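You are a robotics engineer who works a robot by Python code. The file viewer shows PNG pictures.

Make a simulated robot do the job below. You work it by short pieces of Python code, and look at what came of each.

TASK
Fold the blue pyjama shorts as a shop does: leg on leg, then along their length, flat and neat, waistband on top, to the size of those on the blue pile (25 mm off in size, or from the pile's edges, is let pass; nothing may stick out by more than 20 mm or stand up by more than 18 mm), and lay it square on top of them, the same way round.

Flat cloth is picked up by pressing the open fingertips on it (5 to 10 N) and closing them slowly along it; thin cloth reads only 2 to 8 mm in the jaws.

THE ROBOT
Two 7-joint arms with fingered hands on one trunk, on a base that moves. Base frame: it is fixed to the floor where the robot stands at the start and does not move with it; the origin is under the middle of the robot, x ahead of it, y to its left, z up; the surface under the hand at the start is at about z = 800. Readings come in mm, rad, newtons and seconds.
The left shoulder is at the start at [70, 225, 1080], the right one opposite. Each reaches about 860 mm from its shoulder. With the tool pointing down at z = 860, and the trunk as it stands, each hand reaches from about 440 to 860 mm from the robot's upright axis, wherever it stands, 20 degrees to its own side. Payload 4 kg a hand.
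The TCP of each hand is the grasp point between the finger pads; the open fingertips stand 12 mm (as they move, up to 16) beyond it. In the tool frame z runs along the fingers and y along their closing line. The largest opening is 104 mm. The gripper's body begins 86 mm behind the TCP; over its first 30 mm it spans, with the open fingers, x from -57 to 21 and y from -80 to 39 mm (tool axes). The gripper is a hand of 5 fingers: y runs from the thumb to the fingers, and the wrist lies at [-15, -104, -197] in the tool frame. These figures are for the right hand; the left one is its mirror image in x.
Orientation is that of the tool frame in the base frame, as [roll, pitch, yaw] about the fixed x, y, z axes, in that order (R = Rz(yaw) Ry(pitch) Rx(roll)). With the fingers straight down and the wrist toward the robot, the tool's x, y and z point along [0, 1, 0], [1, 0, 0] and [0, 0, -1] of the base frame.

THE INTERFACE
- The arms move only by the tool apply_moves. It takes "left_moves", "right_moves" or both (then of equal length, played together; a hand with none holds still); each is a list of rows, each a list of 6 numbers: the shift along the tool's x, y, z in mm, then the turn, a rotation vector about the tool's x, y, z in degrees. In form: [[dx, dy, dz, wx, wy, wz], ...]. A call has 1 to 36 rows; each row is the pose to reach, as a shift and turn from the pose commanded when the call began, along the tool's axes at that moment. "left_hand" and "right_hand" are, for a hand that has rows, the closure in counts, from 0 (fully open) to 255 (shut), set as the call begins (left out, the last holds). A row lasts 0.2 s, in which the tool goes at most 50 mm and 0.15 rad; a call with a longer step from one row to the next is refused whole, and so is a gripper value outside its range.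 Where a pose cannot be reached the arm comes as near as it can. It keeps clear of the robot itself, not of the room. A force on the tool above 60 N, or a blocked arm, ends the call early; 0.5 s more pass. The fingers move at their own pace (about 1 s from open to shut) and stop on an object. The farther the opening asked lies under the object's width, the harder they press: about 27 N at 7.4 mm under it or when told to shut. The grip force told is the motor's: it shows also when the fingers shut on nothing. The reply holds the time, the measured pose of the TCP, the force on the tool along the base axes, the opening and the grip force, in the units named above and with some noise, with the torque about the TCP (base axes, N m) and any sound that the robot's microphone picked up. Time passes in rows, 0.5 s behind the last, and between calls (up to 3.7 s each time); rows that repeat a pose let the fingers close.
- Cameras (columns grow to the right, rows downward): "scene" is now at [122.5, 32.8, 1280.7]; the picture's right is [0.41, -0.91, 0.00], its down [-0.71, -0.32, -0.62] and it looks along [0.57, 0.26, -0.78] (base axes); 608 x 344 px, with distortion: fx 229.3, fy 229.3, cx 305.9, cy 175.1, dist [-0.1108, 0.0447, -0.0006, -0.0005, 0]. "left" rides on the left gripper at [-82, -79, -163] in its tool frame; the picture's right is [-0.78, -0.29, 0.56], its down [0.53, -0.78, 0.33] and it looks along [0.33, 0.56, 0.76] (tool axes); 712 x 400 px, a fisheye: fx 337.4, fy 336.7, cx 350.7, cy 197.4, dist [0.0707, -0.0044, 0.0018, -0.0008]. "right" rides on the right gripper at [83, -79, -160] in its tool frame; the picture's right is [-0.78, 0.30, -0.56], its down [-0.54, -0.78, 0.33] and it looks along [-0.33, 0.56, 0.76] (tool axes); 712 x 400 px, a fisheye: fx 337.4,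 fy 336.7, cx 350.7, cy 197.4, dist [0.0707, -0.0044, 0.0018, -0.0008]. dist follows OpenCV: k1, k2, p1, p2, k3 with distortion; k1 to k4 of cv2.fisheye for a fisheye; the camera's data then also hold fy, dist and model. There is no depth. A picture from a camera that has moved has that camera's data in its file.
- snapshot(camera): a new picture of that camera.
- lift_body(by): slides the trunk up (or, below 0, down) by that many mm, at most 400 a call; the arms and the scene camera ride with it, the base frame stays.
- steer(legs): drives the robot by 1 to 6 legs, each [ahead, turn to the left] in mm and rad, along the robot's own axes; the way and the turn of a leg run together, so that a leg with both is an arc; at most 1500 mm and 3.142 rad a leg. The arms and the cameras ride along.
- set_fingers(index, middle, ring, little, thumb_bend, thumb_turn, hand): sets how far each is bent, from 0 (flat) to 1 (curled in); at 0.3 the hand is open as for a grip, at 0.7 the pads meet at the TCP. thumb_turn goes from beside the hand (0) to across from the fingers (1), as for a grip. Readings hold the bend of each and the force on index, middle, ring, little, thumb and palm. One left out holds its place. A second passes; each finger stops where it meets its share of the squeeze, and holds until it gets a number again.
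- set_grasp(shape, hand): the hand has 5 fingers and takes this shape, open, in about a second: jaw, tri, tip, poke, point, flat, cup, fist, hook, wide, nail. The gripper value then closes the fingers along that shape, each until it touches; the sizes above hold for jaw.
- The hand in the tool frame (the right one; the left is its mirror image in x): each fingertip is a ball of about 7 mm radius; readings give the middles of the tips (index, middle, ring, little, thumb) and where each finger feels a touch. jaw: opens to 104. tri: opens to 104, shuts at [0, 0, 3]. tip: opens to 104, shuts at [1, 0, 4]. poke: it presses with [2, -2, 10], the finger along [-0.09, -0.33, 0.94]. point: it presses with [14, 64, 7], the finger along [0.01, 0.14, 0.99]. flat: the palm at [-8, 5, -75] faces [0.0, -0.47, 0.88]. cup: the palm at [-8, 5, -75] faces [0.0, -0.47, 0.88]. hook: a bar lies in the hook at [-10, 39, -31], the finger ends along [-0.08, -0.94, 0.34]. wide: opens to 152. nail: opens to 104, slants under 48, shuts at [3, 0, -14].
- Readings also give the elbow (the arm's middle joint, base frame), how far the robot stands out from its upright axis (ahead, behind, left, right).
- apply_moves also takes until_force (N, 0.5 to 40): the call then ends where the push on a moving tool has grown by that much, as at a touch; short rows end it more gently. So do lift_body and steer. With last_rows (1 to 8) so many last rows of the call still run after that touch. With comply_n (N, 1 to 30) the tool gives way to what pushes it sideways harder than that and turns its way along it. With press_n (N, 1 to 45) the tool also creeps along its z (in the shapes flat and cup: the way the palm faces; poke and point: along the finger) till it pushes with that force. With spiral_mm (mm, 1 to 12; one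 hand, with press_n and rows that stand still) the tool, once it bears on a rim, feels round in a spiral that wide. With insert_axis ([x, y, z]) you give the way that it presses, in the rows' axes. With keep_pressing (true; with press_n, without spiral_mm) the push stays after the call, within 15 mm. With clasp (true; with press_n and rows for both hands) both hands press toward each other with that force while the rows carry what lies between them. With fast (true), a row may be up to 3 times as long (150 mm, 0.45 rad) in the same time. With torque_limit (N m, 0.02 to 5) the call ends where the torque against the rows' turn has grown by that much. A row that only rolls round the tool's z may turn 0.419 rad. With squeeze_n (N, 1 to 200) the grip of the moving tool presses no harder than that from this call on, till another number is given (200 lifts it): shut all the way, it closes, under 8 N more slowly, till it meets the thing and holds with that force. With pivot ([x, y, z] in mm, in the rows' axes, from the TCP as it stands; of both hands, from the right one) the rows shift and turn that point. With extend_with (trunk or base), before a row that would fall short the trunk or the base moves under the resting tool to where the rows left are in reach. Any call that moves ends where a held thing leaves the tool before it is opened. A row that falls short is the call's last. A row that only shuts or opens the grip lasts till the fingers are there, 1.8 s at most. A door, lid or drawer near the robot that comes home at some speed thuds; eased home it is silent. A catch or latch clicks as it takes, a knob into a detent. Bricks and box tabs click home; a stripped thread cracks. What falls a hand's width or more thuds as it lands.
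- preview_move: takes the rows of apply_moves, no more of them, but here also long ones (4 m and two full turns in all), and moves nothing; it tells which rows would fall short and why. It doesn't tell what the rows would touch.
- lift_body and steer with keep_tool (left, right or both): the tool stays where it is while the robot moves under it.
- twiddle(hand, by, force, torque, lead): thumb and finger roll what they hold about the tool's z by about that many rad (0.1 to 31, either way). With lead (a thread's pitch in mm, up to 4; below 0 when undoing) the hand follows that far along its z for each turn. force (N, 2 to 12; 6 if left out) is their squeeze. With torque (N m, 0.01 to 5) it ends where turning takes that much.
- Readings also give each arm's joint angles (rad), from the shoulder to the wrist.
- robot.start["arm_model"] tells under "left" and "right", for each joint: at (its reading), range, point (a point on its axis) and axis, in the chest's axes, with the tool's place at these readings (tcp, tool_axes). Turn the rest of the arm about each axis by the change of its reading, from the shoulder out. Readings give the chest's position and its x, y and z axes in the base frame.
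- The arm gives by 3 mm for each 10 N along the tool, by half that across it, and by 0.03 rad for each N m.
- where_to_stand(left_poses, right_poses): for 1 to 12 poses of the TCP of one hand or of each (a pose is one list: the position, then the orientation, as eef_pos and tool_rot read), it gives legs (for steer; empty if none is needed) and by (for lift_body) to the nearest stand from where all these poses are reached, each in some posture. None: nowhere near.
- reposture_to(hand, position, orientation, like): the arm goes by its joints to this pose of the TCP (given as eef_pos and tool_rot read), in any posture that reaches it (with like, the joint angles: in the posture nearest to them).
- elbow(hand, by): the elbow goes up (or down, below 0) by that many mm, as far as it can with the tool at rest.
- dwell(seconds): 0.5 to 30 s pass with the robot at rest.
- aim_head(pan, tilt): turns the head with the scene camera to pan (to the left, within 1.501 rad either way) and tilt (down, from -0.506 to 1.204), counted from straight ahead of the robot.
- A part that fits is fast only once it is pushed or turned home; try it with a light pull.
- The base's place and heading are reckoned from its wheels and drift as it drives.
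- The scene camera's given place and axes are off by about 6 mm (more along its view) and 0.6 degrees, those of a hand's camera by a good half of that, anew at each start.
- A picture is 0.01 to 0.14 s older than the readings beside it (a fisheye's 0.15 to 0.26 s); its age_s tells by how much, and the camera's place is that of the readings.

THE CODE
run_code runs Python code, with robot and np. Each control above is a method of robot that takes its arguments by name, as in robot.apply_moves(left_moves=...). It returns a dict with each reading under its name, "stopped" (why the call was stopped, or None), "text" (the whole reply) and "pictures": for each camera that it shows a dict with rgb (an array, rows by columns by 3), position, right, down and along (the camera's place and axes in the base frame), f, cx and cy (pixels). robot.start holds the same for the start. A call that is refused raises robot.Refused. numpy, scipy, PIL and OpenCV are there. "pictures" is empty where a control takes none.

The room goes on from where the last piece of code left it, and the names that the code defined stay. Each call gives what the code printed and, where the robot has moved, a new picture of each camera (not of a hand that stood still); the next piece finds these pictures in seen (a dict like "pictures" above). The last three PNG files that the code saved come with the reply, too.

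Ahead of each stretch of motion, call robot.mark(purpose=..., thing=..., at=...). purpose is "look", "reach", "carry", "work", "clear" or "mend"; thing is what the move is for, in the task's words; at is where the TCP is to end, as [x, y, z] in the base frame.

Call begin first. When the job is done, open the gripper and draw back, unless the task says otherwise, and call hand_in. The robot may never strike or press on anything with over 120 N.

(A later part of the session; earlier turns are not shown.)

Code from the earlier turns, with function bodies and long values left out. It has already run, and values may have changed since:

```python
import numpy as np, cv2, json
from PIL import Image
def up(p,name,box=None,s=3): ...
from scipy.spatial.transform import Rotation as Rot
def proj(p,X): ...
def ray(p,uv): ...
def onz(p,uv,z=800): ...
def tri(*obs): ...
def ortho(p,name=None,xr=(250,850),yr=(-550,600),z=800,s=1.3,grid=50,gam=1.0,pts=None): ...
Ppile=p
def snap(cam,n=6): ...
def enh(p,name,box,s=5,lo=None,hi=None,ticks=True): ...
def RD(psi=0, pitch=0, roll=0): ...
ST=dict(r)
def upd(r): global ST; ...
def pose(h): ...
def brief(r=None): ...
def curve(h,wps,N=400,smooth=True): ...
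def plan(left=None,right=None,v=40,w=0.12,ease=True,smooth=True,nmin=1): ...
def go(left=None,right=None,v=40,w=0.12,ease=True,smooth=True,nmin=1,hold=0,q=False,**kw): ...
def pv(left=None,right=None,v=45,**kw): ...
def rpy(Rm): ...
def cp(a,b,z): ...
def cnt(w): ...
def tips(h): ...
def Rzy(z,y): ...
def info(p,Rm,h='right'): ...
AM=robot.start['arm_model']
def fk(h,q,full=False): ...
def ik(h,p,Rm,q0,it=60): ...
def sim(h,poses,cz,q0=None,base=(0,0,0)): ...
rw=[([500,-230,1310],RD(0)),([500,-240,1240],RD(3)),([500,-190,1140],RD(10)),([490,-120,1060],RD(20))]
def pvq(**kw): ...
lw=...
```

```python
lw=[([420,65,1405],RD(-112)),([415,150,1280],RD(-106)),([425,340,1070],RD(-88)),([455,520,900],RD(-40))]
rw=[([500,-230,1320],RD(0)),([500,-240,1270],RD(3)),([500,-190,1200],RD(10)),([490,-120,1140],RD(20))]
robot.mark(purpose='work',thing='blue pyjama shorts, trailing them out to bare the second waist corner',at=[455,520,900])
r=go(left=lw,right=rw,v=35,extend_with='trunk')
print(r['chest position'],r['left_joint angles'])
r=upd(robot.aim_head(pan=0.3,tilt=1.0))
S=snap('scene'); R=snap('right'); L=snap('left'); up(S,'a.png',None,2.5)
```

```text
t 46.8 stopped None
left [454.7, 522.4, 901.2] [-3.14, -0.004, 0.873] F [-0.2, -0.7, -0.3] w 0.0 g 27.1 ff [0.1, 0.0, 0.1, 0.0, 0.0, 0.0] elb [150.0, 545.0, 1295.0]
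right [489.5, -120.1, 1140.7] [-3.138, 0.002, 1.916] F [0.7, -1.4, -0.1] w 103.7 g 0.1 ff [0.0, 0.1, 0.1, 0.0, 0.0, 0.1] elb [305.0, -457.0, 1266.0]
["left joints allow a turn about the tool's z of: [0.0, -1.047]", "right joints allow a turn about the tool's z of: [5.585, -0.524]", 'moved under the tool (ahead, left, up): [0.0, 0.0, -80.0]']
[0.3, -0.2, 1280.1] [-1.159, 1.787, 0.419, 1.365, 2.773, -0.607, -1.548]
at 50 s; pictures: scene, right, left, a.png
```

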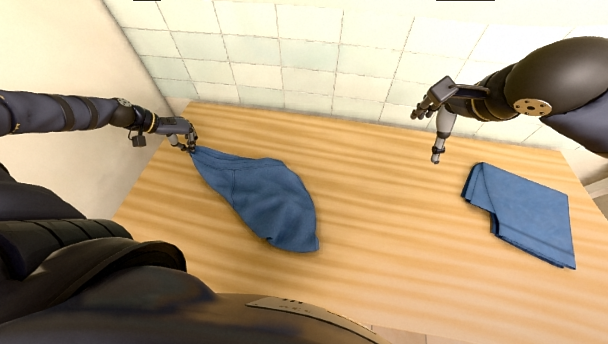

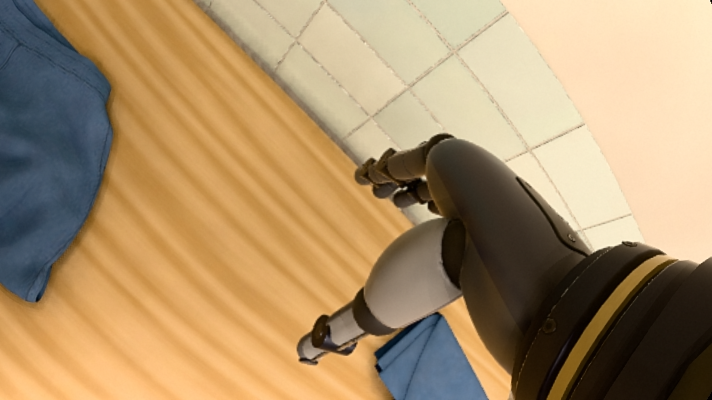

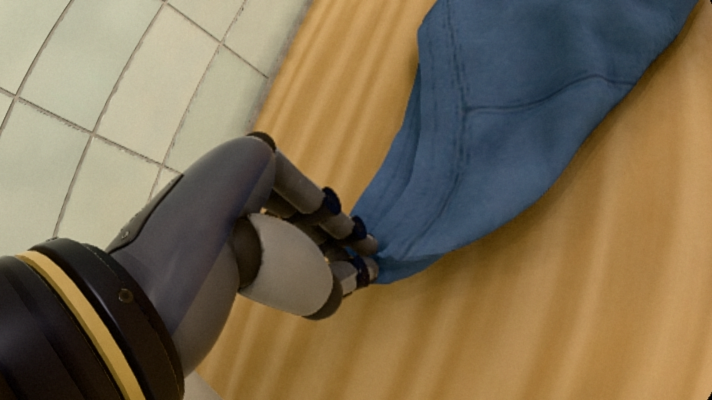

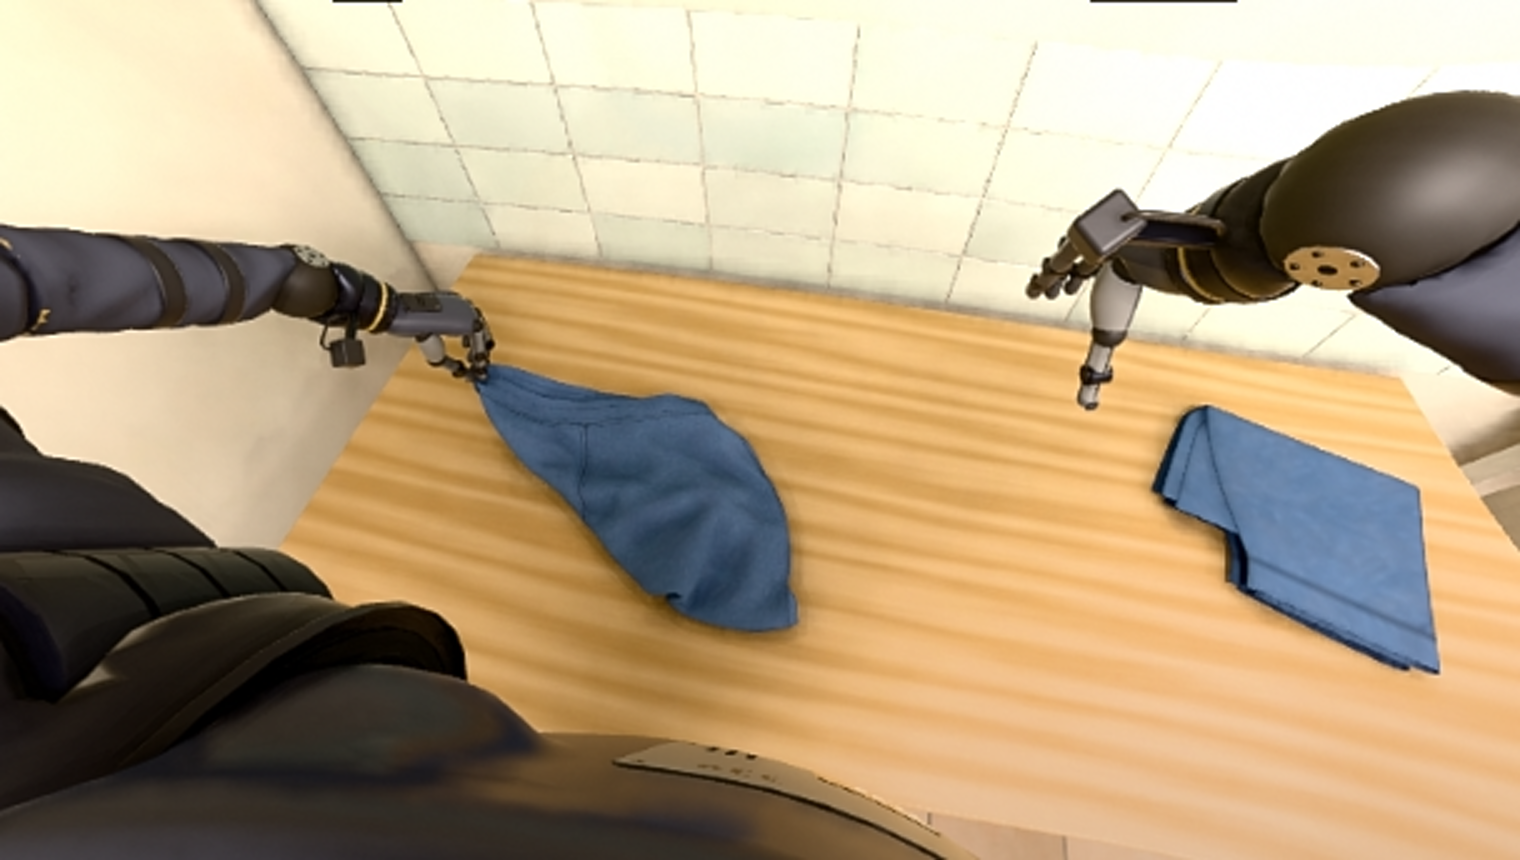

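```python
S1,R1,L1=S,R,L
enh(S,'a.png',(180,135,330,260),7)
enh(R,'b.png',(0,0,140,200),5,lo=10,hi=140)
ortho(S,'c.png',xr=(200,850),yr=(-800,600),z=830,s=1.05)
```

```text
at 50 s; pictures: a.png, b.png, c.png
```

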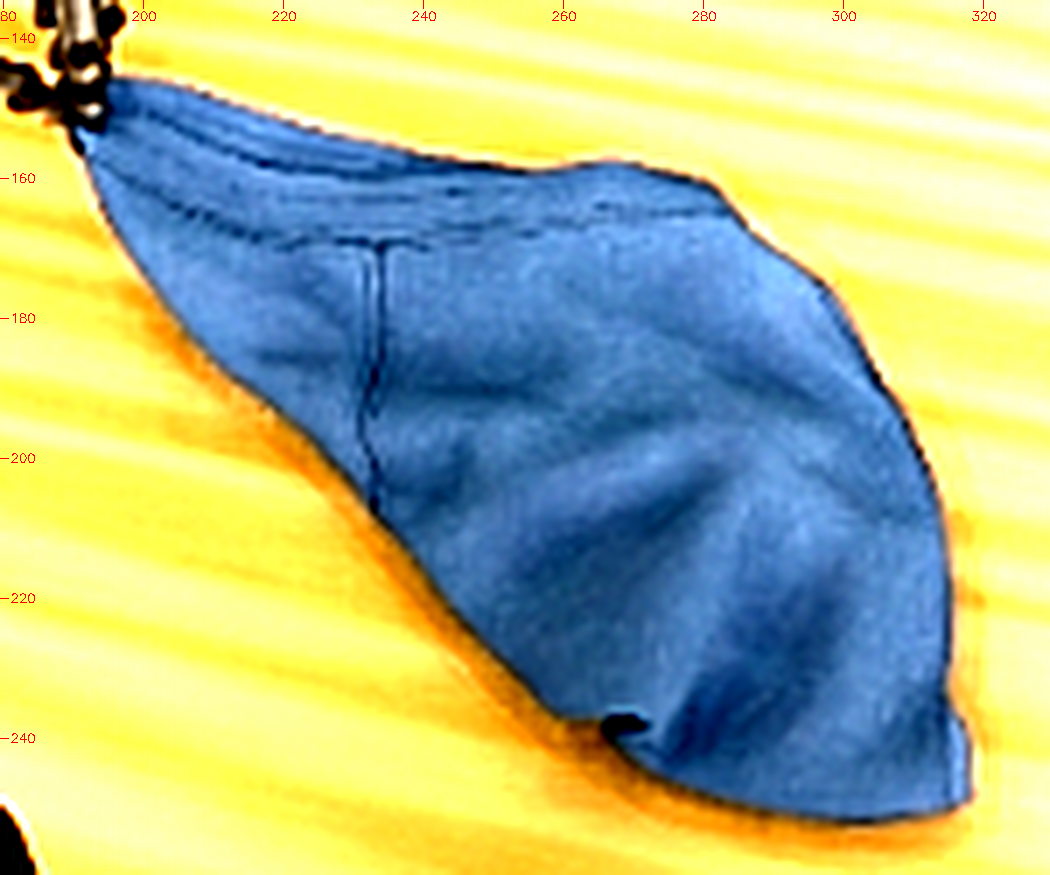

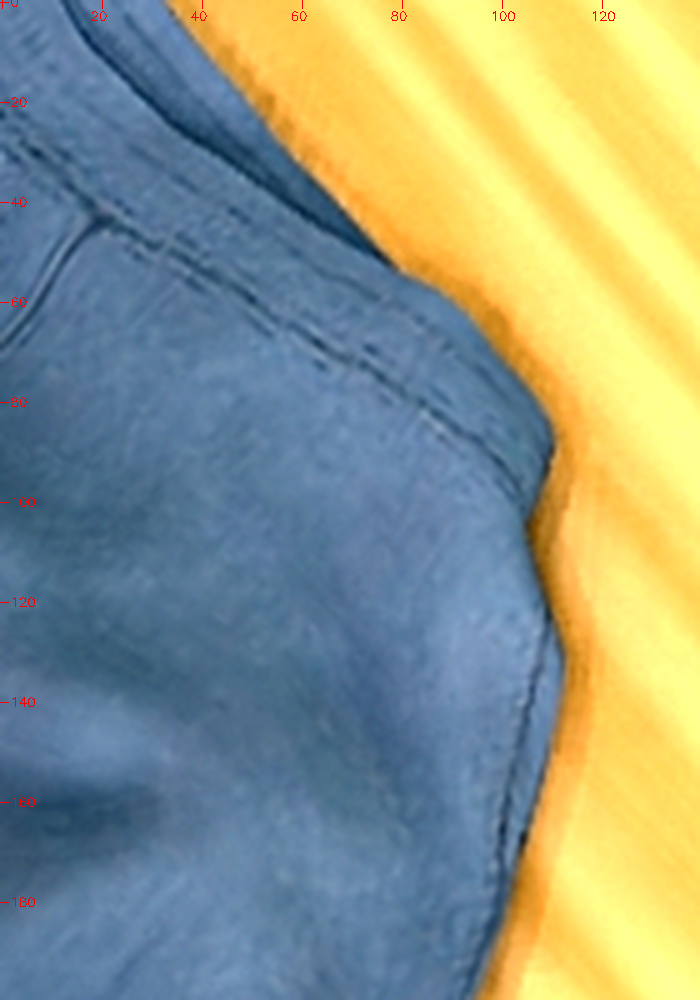

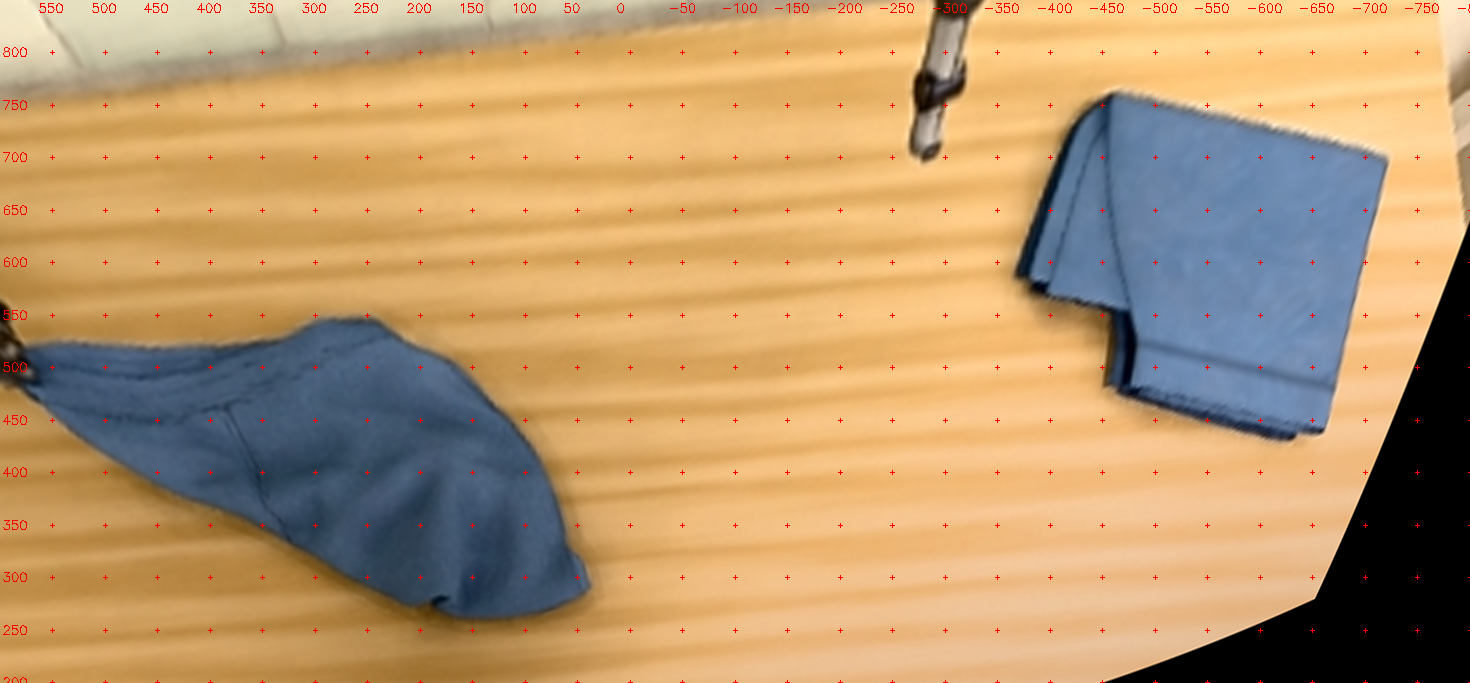

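```python
print('seam top',tri((S,(233.5,169.5)),(R,(19.5,43)),(L,(467,109))))
print('band end low',tri((S,(284,165)),(R,(104.5,102))))
print('corner',tri((S,(281,161)),(R,(110.3,87))))
print('cross',tri((S,(256,159)),(R,(79,54))),tri((L,(420,62)),(R,(79,54))))
print('kink',tri((S,(298,176)),(R,(112,132))))
print('hem',tri((S,(318,248)),(R,(37,302))))
for z in (805,815,825,835): print(z,onz(R,[(110.3,87),(104.5,102),(90,60)],z).round())
print(tri((Ppile,(335,74)),(S,(483,162))),tri((Ppile,(402,68)),(S,(568,195))),tri((Ppile,(387,118)),(S,(499,234))),tri((Ppile,(337,109)),(S,(461.5,196))))
```

```text
seam top (array([460.1, 382.5, 835.5]), [1.1, 4.5, 4.6])
band end low (array([541.5, 231. , 809.4]), [3.8, 3.8])
corner (array([563.8, 253.3, 800.7]), [0.2, 0.2])
cross (array([553.2, 350.6, 789. ]), [0.3, 0.3]) (array([538.3, 322.9, 819. ]), [5.5, 5.5])
kink (array([521.9, 175.8, 802.7]), [2.6, 2.6])
hem (array([300.7,  39.7, 800.8]), [0.8, 0.8])
805 [[562. 250. 805.]
 [540. 230. 805.]
 [559. 317. 805.]]
815 [[559. 244. 815.]
 [537. 224. 815.]
 [555. 309. 815.]]
825 [[555. 238. 825.]
 [534. 218. 825.]
 [552. 301. 825.]]
835 [[552. 231. 835.]
 [531. 212. 835.]
 [548. 294. 835.]]
(array([ 755.4, -457. ,  835.3]), [0.1, 0.1]) (array([ 703.2, -729.3,  825.2]), [0.7, 0.7]) (array([ 475.8, -466.2,  845.2]), [0.1, 0.1]) (array([ 589. , -369.3,  828.4]), [1.9, 1.9])
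at 50 s; pictures: none, as the robot has not moved
```

```python
robot.mark(purpose='reach',thing='second waist corner of the blue pyjama shorts',at=[535,240,815])
r=upd(robot.lift_body(by=-110,keep_tool='left')); brief(r); print(r['left_joint angles'])
pvq(right=[([520,120,980],RD(38)),([535,240,900],RD(44)),[535,240,812]])
```

```text
t 53.2 stopped None
left [454.6, 521.4, 901.7] [-3.14, -0.002, 0.871] F [-1.4, -1.5, -2.2] w 0.0 g 26.9 ff [0.0, 0.0, 0.0, 0.0, 0.0, 0.0] elb [80.0, 554.0, 1144.0]
right [490.0, -119.7, 1030.3] [-3.138, 0.002, 1.916] F [0.4, -1.4, 0.9] w 103.7 g 0.1 ff [0.0, 0.0, 0.1, 0.0, 0.0, 0.1] elb [305.0, -457.0, 1156.0]
[-0.375, 1.492, 0.239, 1.508, 2.028, -1.007, -0.972]
15 ['every row is in reach']
at 53 s; pictures: scene, right
```

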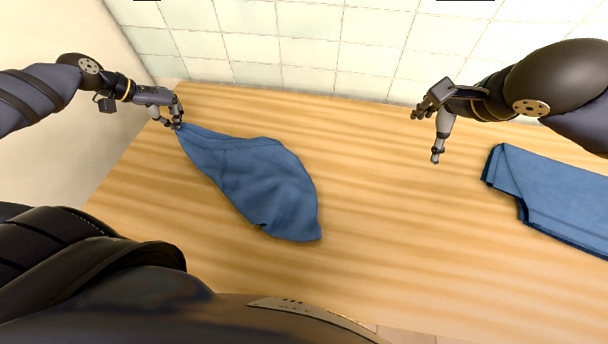

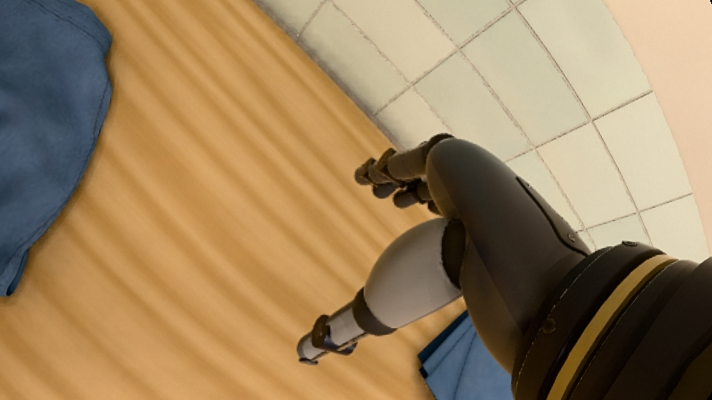

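```python
R2=snap('right'); S2=snap('scene')
r=go(right=[([520,100,970],RD(35)),([540,232,890],RD(42))],right_hand=cnt(50))
R=snap('right'); c=proj(R,[545,245,810]); print(c)
enh(R,'a.png',(int(c[0])-130,int(c[1])-120,int(c[0])+80,int(c[1])+100),5,lo=10,hi=150)
ortho(R,'b.png',xr=(430,630),yr=(120,380),z=810,s=4.5,grid=20)
```

```text
t 61.1 stopped None
left [454.5, 521.6, 901.4] [-3.14, -0.002, 0.871] F [-1.4, -0.6, -1.3] w 0.0 g 27.1 ff [0.1, 0.1, 0.0, 0.0, 0.0, 0.0] elb [80.0, 554.0, 1143.0]
right [538.5, 232.4, 891.1] [3.14, 0.004, 2.306] F [0.6, -1.5, -1.1] w 50.0 g 0.1 ff [0.0, 0.1, 0.0, 0.0, 0.1, 0.1] elb [385.0, -147.0, 1106.0]
["right joints allow a turn about the tool's z of: [0.698, -0.349]"]
[290.38575367 262.69928169]
at 62 s; pictures: scene, right, a.png, b.png
```

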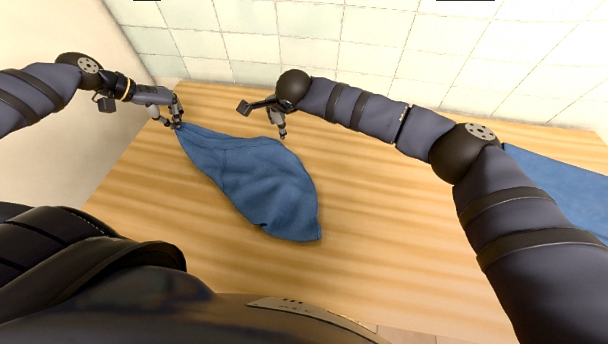

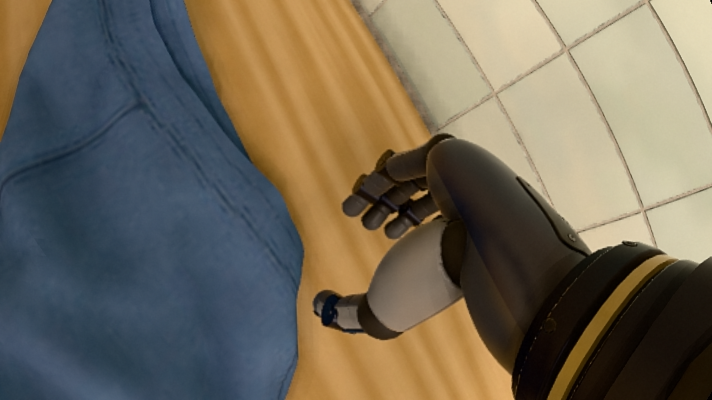

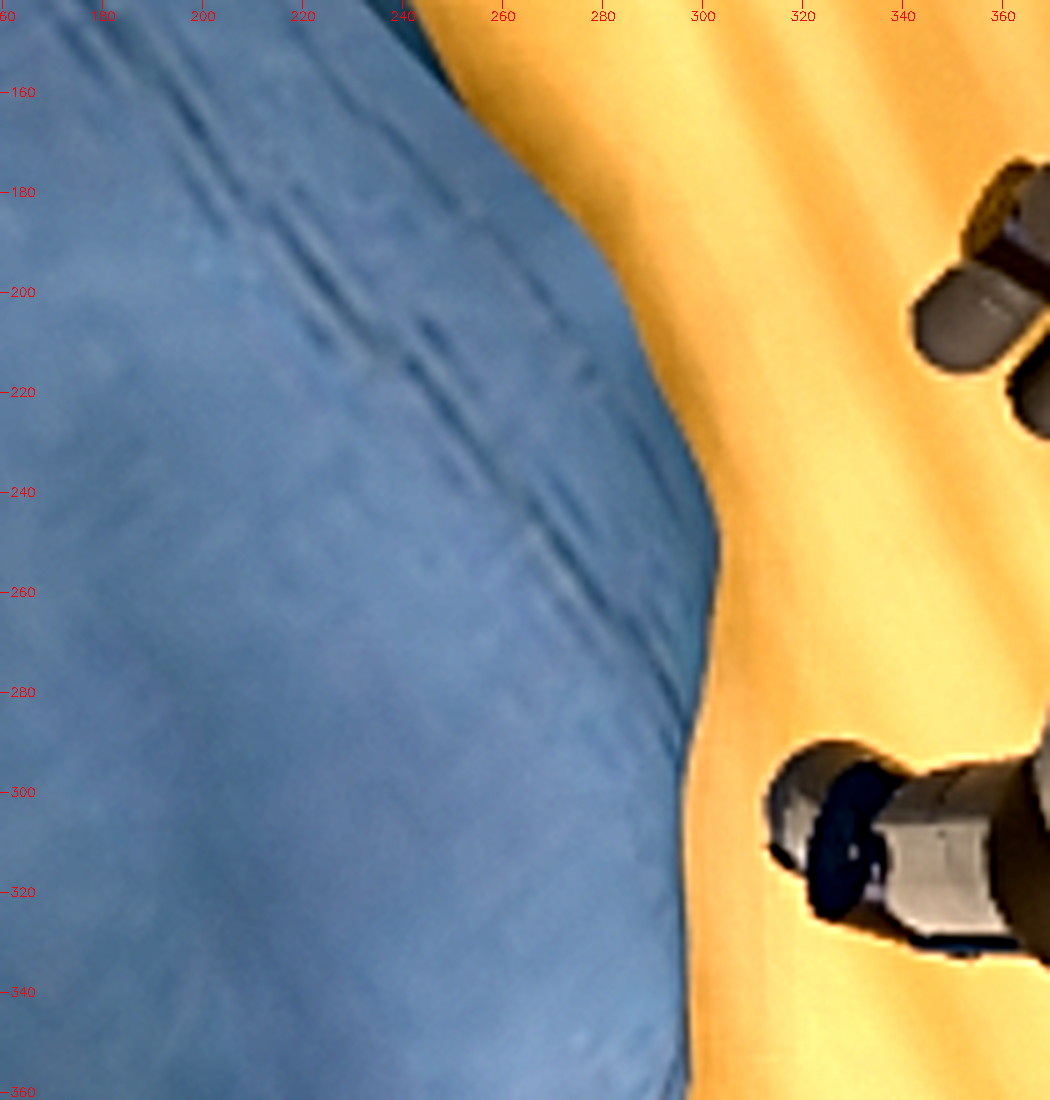

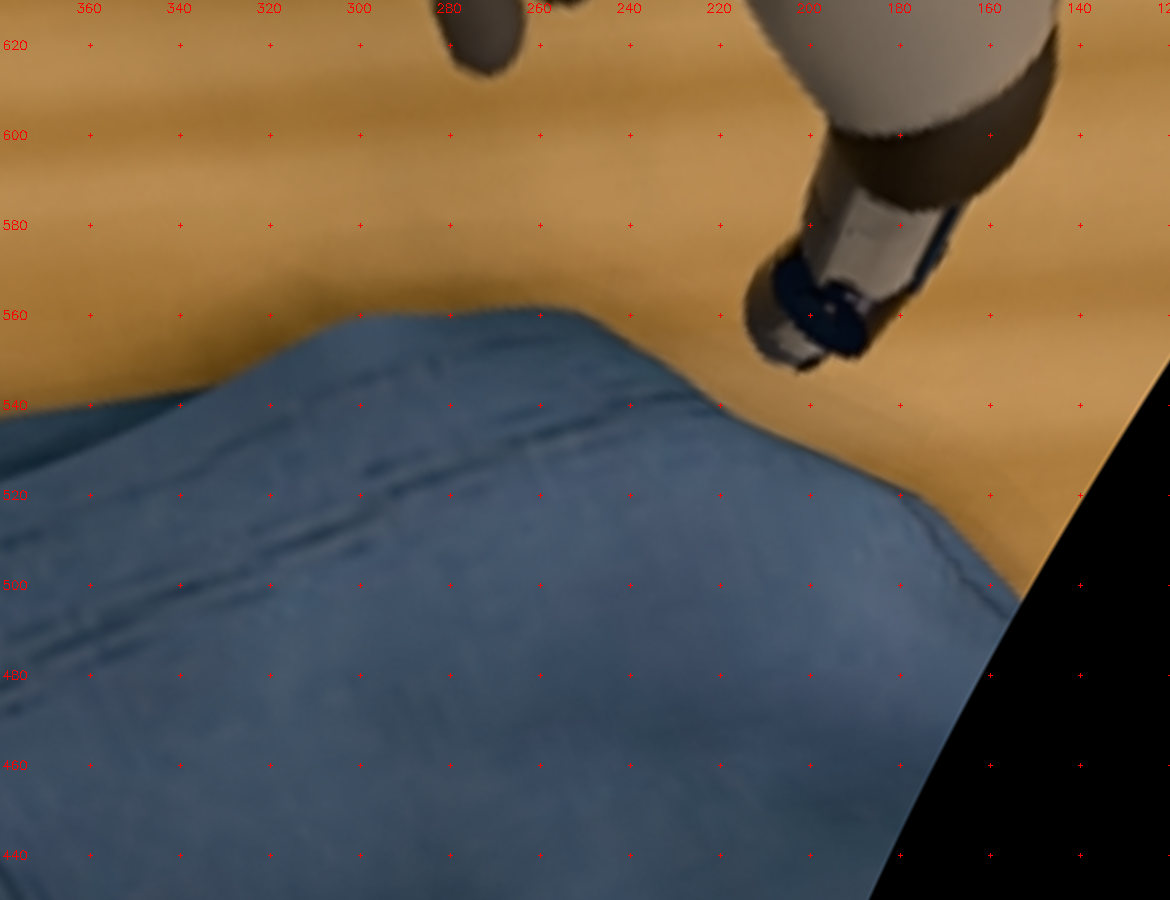

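```python
R3=R
def gray(p,z,xr,yr,s=3):
    im=ortho(p,None,xr,yr,z,s,0).astype(float); g=im[...,2]*.5+im[...,1]*.5
    g=np.log(g+5); return g-cv2.GaussianBlur(g,(0,0),12)
rows=[]
for z in (805,815,825,835):
    a=gray(R3,z,(460,590),(160,400));b=gray(R1,z,(460,590),(160,400))
    rows.append(np.clip(128+np.stack([a,b,b],-1)*900,0,255).astype(np.uint8))
Image.fromarray(np.vstack([np.hstack(rows[:2]),np.hstack(rows[2:])])).save('a.png')
print(tri((R3,(141,104)),(R1,(19.5,43))),tri((R3,(303.5,250)),(R1,(110.3,87))),tri((R3,(282,195)),(R1,(90,60))),tri((R3,(297,357)),(R1,(108.5,123))))
```

```text
(array([463.1, 380.6, 838.4]), [1.1, 1.1]) (array([562.7, 250.8, 804.9]), [0.5, 0.5]) (array([548.4, 294.8, 832.6]), [1.0, 1.0]) (array([516.9, 181.1, 826.3]), [3.5, 3.5])
at 62 s; pictures: a.png
```

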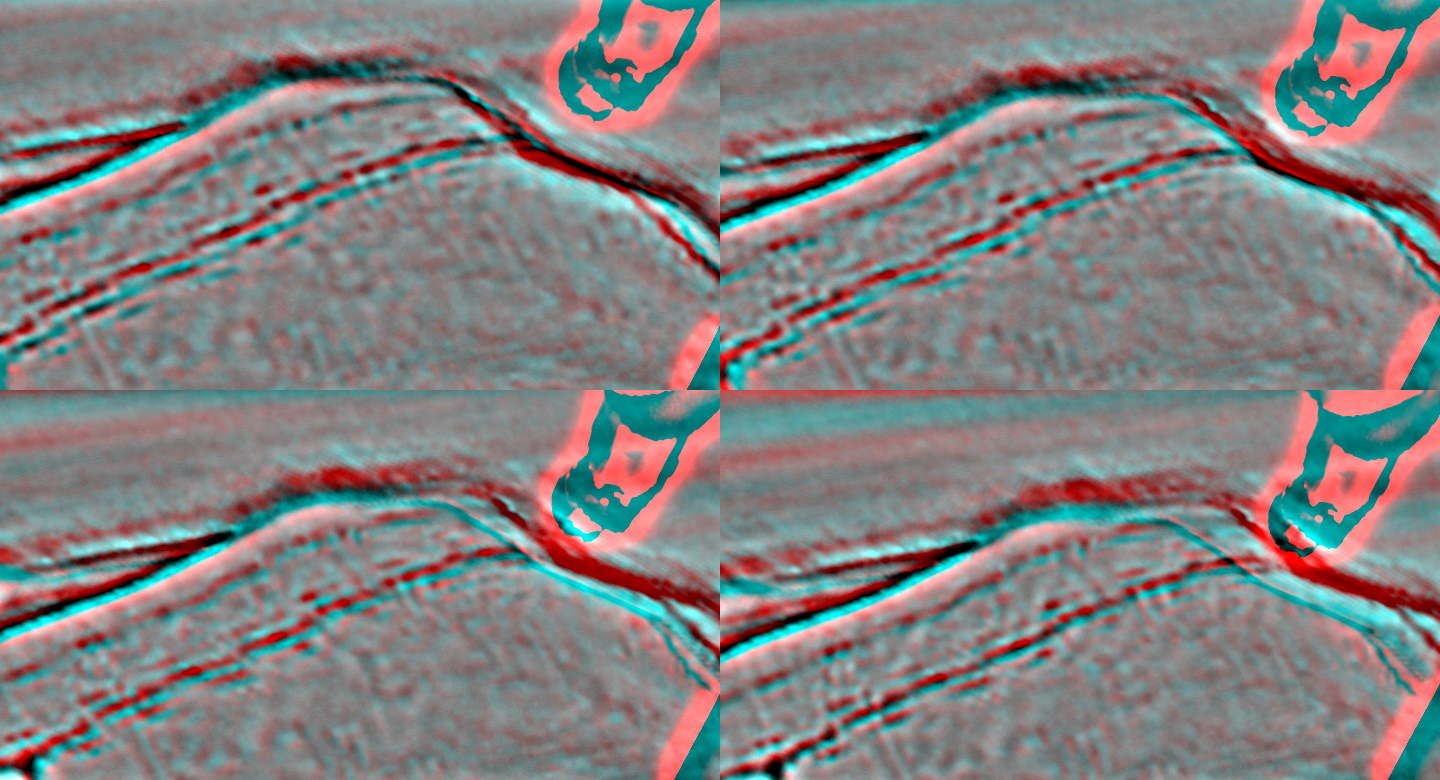

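```python
def pinch(h,n=7,f=6,**kw):
    r=upd(robot.apply_moves(**{h+'_moves':[[0,0,0,0,0,0]]*n,h+'_hand':255},press_n=f,**kw)); brief(r); print(r[h+'_fingertips']); return r
robot.mark(purpose='reach',thing='second waist corner of the blue pyjama shorts',at=[546,245,815])
r=go(right=[([547,245,845],RD(42)),[547,245,822]],right_hand=cnt(38),v=20,q=True)
r=go(right=[[547,245,806]],v=4,ease=False,until_force=5)
R=snap('right'); enh(R,'a.png',(250,170,440,340),5,lo=10,hi=150)
print(tips('right'))
```

```text
t 64.5 stopped stopped in row 4 (right hand): the force on the tool changed by as much as was asked; the commanded pose now lies on the row's line, as far along as the tool got
left [454.2, 521.5, 901.7] [-3.14, -0.002, 0.871] F [-1.8, 0.3, 0.0] w 0.0 g 27.4 ff [0.1, 0.0, 0.0, 0.0, 0.0, 0.1] elb [80.0, 554.0, 1143.0]
right [547.0, 245.8, 816.6] [3.138, -0.005, 2.306] F [0.8, 1.4, 1.0] w 37.4 g 0.1 ff [0.0, 0.0, 0.1, 0.1, 0.1, 0.0] elb [367.0, -121.0, 1070.0]
["right joints allow a turn about the tool's z of: [0.349, -0.175]", "stopped in row 4 (right hand): the force on the tool changed by as much as was asked; the commanded pose now lies on the row's line, as far along as the tool got"]
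[[562.2 268.2 812.6]
 [573.3 255.9 812.7]
 [584.9 243.8 816. ]
 [597.2 233.5 828.3]
 [527.5 227.6 813.4]]
at 64 s; pictures: scene, right, a.png
```

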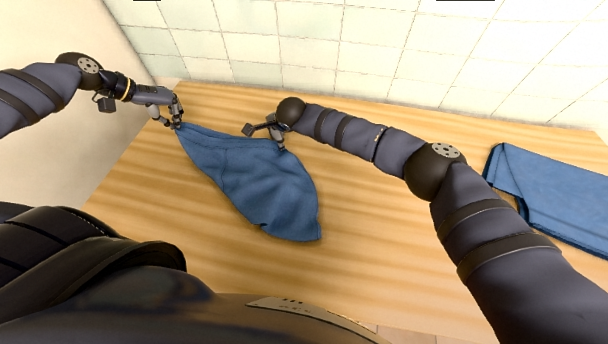

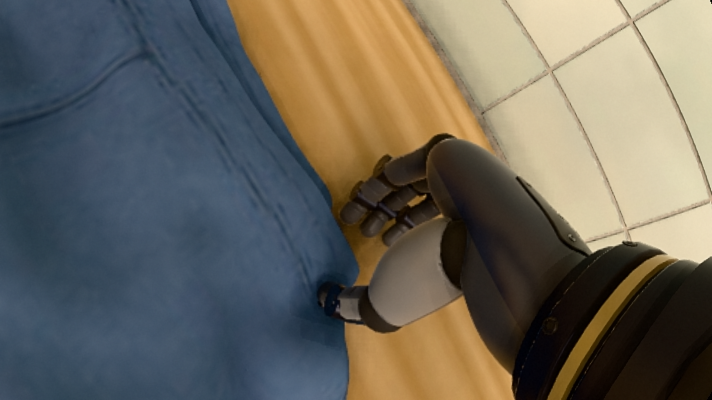

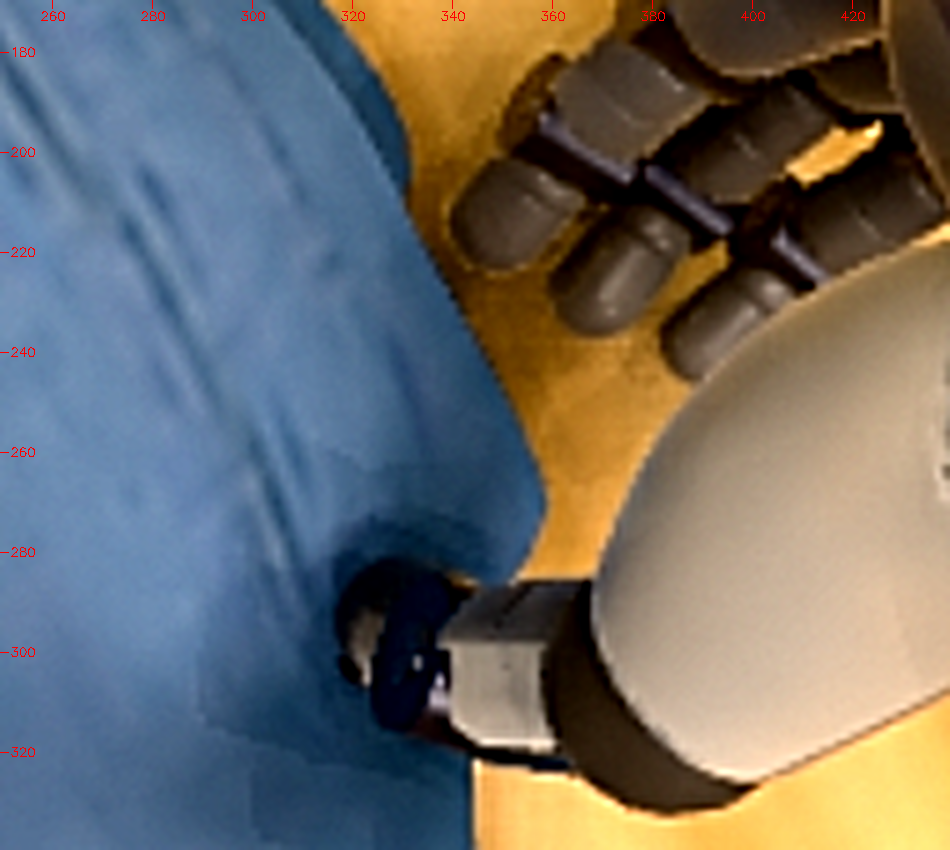

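```python
r=pinch('right',n=8,f=6)
R=snap('right',3); enh(R,'a.png',(250,170,440,340),5,lo=10,hi=150)
robot.mark(purpose='work',thing='blue pyjama shorts, lifting them by the waistband',at=[535,215,900])
r=go(right=[[546,243,835],([535,215,900],RD(36))],v=16)
R=snap('right',3); enh(R,'b.png',(200,150,440,370),4,lo=10,hi=150); print(r['right_fingertips'])
```

```text
t 67.3 stopped None
left [454.0, 521.3, 902.1] [-3.14, -0.004, 0.871] F [-1.4, -0.1, -2.2] w 0.0 g 27.0 ff [0.1, 0.0, 0.1, 0.1, 0.0, 0.0] elb [80.0, 554.0, 1143.0]
right [547.5, 245.1, 814.5] [3.136, -0.005, 2.306] F [0.0, -0.5, 6.0] w 0.0 g 26.9 ff [0.0, 0.0, 0.0, 0.1, 0.0, 0.0] elb [367.0, -121.0, 1069.0]
["right joints allow a turn about the tool's z of: [0.349, -0.175]"]
[[6.2, 3.8, 4.6], [-11.6, 1.6, 5.4], [-26.9, 0.0, 0.0], [-43.1, 0.1, -12.2], [0.5, -8.2, 3.5]]
t 69.3 stopped None
left [454.7, 521.5, 901.7] [-3.14, -0.002, 0.871] F [-0.7, -1.1, -1.6] w 0.0 g 27.3 ff [0.0, 0.0, 0.1, 0.0, 0.1, 0.1] elb [80.0, 554.0, 1143.0]
right [534.7, 215.1, 896.1] [3.142, 0.005, 2.203] F [-1.1, 2.9, -2.2] w 0.0 g 26.8 ff [0.0, 0.0, 0.1, 0.0, 0.1, 0.1] elb [389.0, -160.0, 1113.0]
["right joints allow a turn about the tool's z of: [0.698, -0.524]"]
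[[6.2, 3.8, 4.6], [-12.3, 0.1, 5.0], [-26.9, 0.0, 0.0], [-43.1, 0.1, -12.2], [0.1, -9.2, 2.8]]
at 69 s; pictures: scene, right, a.png, b.png
```

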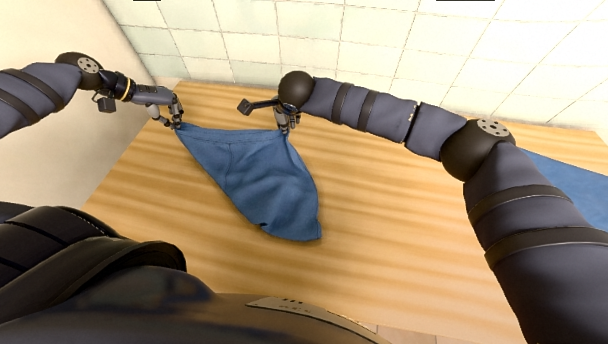

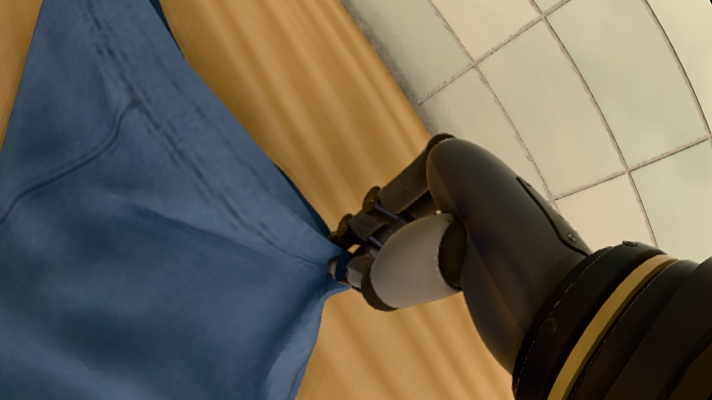

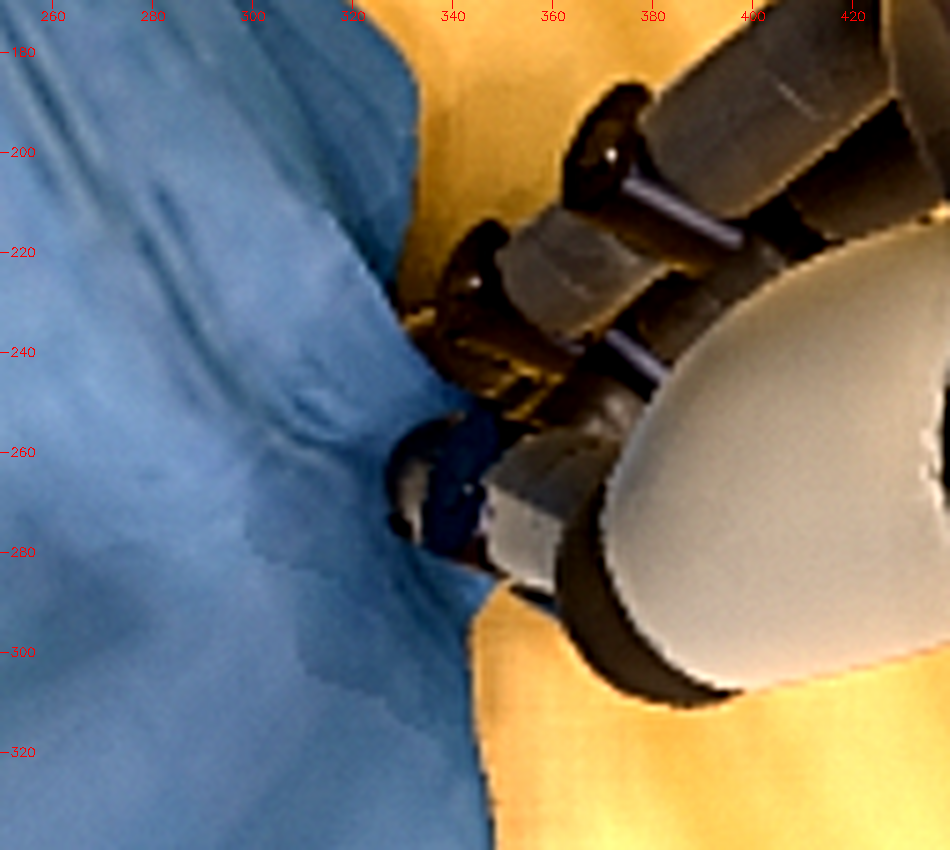

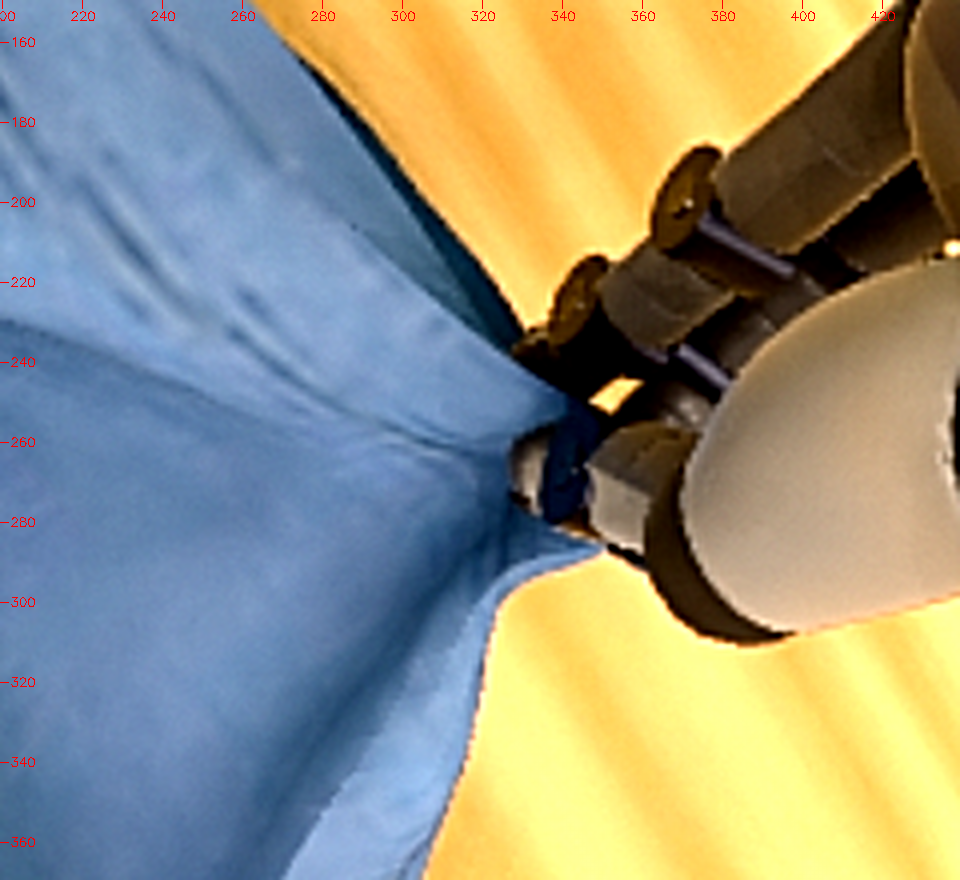

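```python
lw=[([440,470,1050],RD(-35)),([410,300,1320],RD(-30))]
rw=[([530,152,1050],RD(30)),([540,-8,1320],RD(20))]
pvq(left=lw,right=rw)
lw2=lw+[([350,60,1320],RD(-55)),([345,-150,1290],RD(-75))]
rw2=rw+[([640,-105,1320],RD(35)),([680,-150,1290],RD(45))]
pvq(left=lw2,right=rw2,v=45)
for cz in (1170,1270):
    print(cz)
    q=sim('left',lw2+[([345,60,1050],RD(-30)),([345,320,820],RD(20))],cz)
    q=sim('right',rw2+[([680,60,1050],RD(50,10)),([680,320,820],RD(50,25))],cz)
```

```text
15 ['every row is in reach']
25 ['right hand would fall short: row 19, 20, 21, 22, 23, 24, 25 (row 19: joint 7 at its end (1 is at the shoulder); short by 18.0 mm and 0.035 rad; another posture of the arm reaches the last pose; with extend_with the robot looks for a place from which the rows are in reach)']
1170
left [ 440  470 1050] err 0 0.0 [-0.34  1.44  0.7   1.76  1.81 -1.37 -0.48]
left [ 410  300 1320] err 0 0.0 [-0.2   2.08  0.98  1.69  2.2  -1.5   0.1 ]
left [ 350   60 1320] err 0 0.0 [-0.52  2.44  1.48  1.82  2.34 -1.29  0.29]
left [ 345 -150 1290] err 161 0.37 [-0.69  2.55  1.57  1.65  2.33 -1.04  0.2 ]
left [ 345   60 1050] err 19 0.04 [-0.78  2.47  1.18  2.49  1.35 -1.    1.45]
left [345 320 820] err 2 0.0 [-1.01  2.02  0.12  2.49  0.17 -1.14  2.21]
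right [ 530  152 1050] err 0 0.0 [ 1.75  0.04 -1.54  1.5  -1.93  1.25 -2.12]
right [ 540   -8 1320] err 0 0.0 [ 2.24  0.29 -1.45  1.27 -1.44  1.54 -2.44]
right [ 640 -105 1320] err 6 0.16 [ 2.07  0.29 -1.27  0.8  -1.5   1.57 -2.98]
right [ 680 -150 1290] err 26 0.68 [ 2.04  0.15 -1.17  0.3  -1.52  1.6  -2.98]
right [ 680   60 1050] err 5 0.13 [ 1.63  0.23 -1.48  1.12 -1.58  0.87 -2.98]
right [680 320 820] err 119 0.79 [ 1.13 -0.38 -1.33  0.18 -1.56  0.15 -2.98]
1270
left [ 440  470 1050] err 0 0.0 [-0.37  1.3   0.53  1.79  1.69 -1.21 -0.56]
left [ 410  300 1320] err 0 0.0 [-0.19  1.88  0.85  1.99  2.05 -1.35  0.17]
left [ 350   60 1320] err 0 0.0 [-0.54  2.35  1.32  2.13  2.22 -1.03  0.37]
left [ 345 -150 1290] err 145 0.36 [-0.83  2.55  1.52  1.88  2.08 -0.87  0.37]
left [ 345   60 1050] err 41 0.1 [-1.08  2.55  0.99  2.49  0.82 -1.06  1.73]
left [345 320 820] err 141 0.28 [-1.13  2.35  0.12  2.31 -0.05 -1.21  2.69]
right [ 530  152 1050] err 0 0.0 [ 1.58  0.04 -1.66  1.53 -2.12  1.15 -2.03]
right [ 540   -8 1320] err 0 0.0 [ 2.09  0.4  -1.49  1.57 -1.58  1.43 -2.26]
right [ 640 -105 1320] err 0 0.01 [ 1.94  0.48 -1.4   1.18 -1.48  1.37 -2.98]
right [ 680 -150 1290] err 16 0.42 [ 1.78  0.43 -1.16  0.92 -1.55  1.45 -2.98]
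right [ 680   60 1050] err 5 0.12 [ 1.53  0.24 -1.65  1.13 -1.59  0.65 -2.98]
right [680 320 820] err 156 0.22 [ 1.09 -0.38 -2.37  0.16 -2.03 -0.08 -2.19]
at 69 s; pictures: scene
```

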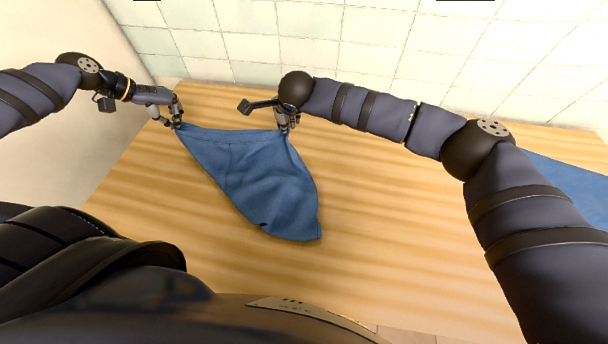

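```python
def wts(left=None,right=None):
    kw={}
    if left: kw['left_poses']=[list(map(float,p))+rpy(Rm) for p,Rm in left]
    if right: kw['right_poses']=[list(map(float,p))+rpy(Rm) for p,Rm in right]
    print(robot.where_to_stand(**kw)['text'].replace('\n',' | '))
for yaw in (-45,-70,-90):
    print('start',yaw,end=' '); wts([([275,-30,815],RD(yaw))],[([750,-100,815],RD(0))])
print('end',end=' '); wts([([240,350,825],RD(-40))],[([695,470,825],RD(35))])
print('all',end=' '); wts([([275,-30,815],RD(-70)),([240,350,825],RD(-40))],[([750,-100,815],RD(0)),([695,470,825],RD(35,25))])
lw=[([450,470,1050],RD(-35)),([560,370,1300],RD(-22,10)),([725,340,1300],RD(-10,25))]
rw=[([530,152,1050],RD(28)),([610,40,1300],RD(12,10)),([760,5,1300],RD(5,25))]
pvq(left=lw,right=rw,v=45)
for cz in (1170,1250):
    print(cz)
    q=sim('left',lw+[([500,320,1060],RD(-20,10)),([380,305,930],RD(-25)),([260,295,820],RD(-30))],cz)
    q=sim('right',rw+[([535,-15,1060],RD(15,10)),([415,-30,930],RD(25)),([295,-40,820],RD(35))],cz)
```

```text
start -45 legs: [[150.0, 0.0]] | by: 100.0
start -70 legs: [[75.0, 0.0], [0.0, 0.262]] | by: 0.0
start -90 legs: [[0.0, 0.785], [106.1, 0.0], [0.0, -0.785]] | by: -100.0
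end legs: [[0.0, 0.785], [106.1, 0.0], [0.0, 0.262]] | by: 0.0
all legs: [[75.0, 0.0], [0.0, 1.047]] | by: 100.0
17 ['every row is in reach']
1170
left [ 450  470 1050] err 0 0.0 [-0.32  1.48  0.65  1.73  1.83 -1.33 -0.49]
left [ 560  370 1300] err 0 0.0 [-0.45  2.15  0.91  1.36  2.13 -1.19 -0.11]
left [ 725  340 1300] err 0 0.0 [-0.81  2.4   1.05  1.06  1.95 -0.78  0.08]
left [ 500  320 1060] err 0 0.0 [-0.44  1.75  0.57  2.11  1.49 -0.81  0.39]
left [380 305 930] err 0 0.0 [-0.42  1.21  0.41  2.42  1.17 -1.17  0.25]
left [260 295 820] err 15 0.04 [-0.77  0.41  0.54  2.49  0.97 -1.28 -0.46]
right [ 530  152 1050] err 0 0.0 [ 1.76  0.03 -1.55  1.5  -1.94  1.26 -2.08]
right [ 610   40 1300] err 0 0.0 [ 2.16  0.15 -1.49  1.16 -1.7   1.4  -2.29]
right [ 760    5 1300] err 0 0.0 [ 2.07  0.02 -1.63  0.74 -1.89  1.05 -2.39]
right [ 535  -15 1060] err 0 0.0 [ 1.93  0.51 -1.76  2.   -2.1   1.2  -1.74]
right [415 -30 930] err 0 0.0 [ 1.68  0.58 -1.84  2.31 -2.31  1.23 -1.66]
right [295 -40 820] err 11 0.06 [ 1.25  0.59 -2.03  2.49 -2.84  1.37 -1.62]
1250
left [ 450  470 1050] err 0 0.0 [-0.34  1.37  0.51  1.76  1.74 -1.2  -0.55]
left [ 560  370 1300] err 0 0.0 [-0.4   2.05  0.7   1.57  2.09 -0.99 -0.08]
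left [ 725  340 1300] err 0 0.0 [-0.8   2.33  0.85  1.26  1.91 -0.55  0.19]
left [ 500  320 1060] err 0 0.0 [-0.44  1.83  0.26  2.13  1.24 -0.53  0.58]
left [380 305 930] err 0 0.0 [-0.49  1.19  0.18  2.33  0.95 -0.94  0.25]
left [260 295 820] err 0 0.0 [-0.91  0.7   0.26  2.33  0.81 -0.78 -0.3 ]
right [ 530  152 1050] err 0 0.0 [ 1.62  0.04 -1.64  1.53 -2.1   1.19 -2.01]
right [ 610   40 1300] err 0 0.0 [ 2.05  0.23 -1.53  1.39 -1.82  1.34 -2.12]
right [ 760    5 1300] err 0 0.0 [ 1.97  0.13 -1.69  1.   -2.04  1.   -2.16]
right [ 535  -15 1060] err 0 0.0 [ 1.77  0.5  -1.83  2.03 -2.33  1.17 -1.63]
right [415 -30 930] err 0 0.0 [ 1.45  0.57 -1.91  2.24 -2.57  1.21 -1.64]
right [295 -40 820] err 53 0.26 [ 1.13  0.56 -2.15  2.32 -2.84  1.26 -1.56]
at 69 s; pictures: scene
```

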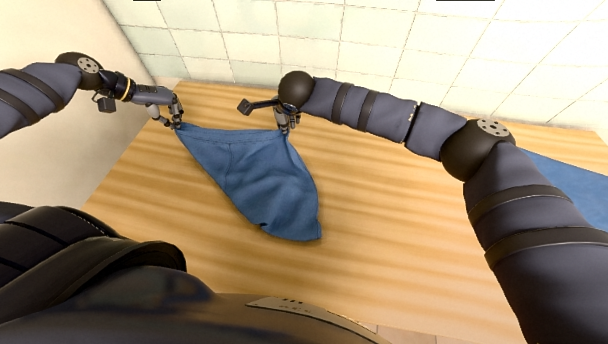

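```python
lw=[([455,470,1050],RD(-35)),([570,350,1310],RD(-22,10))]
rw=[([530,152,1050],RD(28)),([610,25,1310],RD(12,10))]
robot.mark(purpose='work',thing='blue pyjama shorts, lifting them by the waistband to hang open',at=[610,25,1310])
r=go(left=lw,right=rw,v=36)
r=upd(robot.aim_head(pan=0.3,tilt=0.72))
S=snap('scene'); up(S,'a.png',None,2.5)
```

```text
t 72.8 stopped None
left [570.8, 349.5, 1309.3] [2.967, 0.0, 1.185] F [-1.2, -3.7, -0.9] w 0.0 g 26.7 ff [0.1, 0.0, 0.1, 0.0, 0.1, 0.0] elb [172.0, 476.0, 1360.0]
right [610.8, 23.9, 1309.7] [2.971, -0.003, 1.781] F [-0.9, 3.4, -2.6] w 0.0 g 26.7 ff [0.1, 0.0, 0.0, 0.0, 0.0, 0.0] elb [359.0, -258.0, 1328.0]
["left joints allow a turn about the tool's z of: [1.222, -1.745]", "right joints allow a turn about the tool's z of: [1.047, -0.524]"]
at 75 s; pictures: scene, right, left, a.png
```

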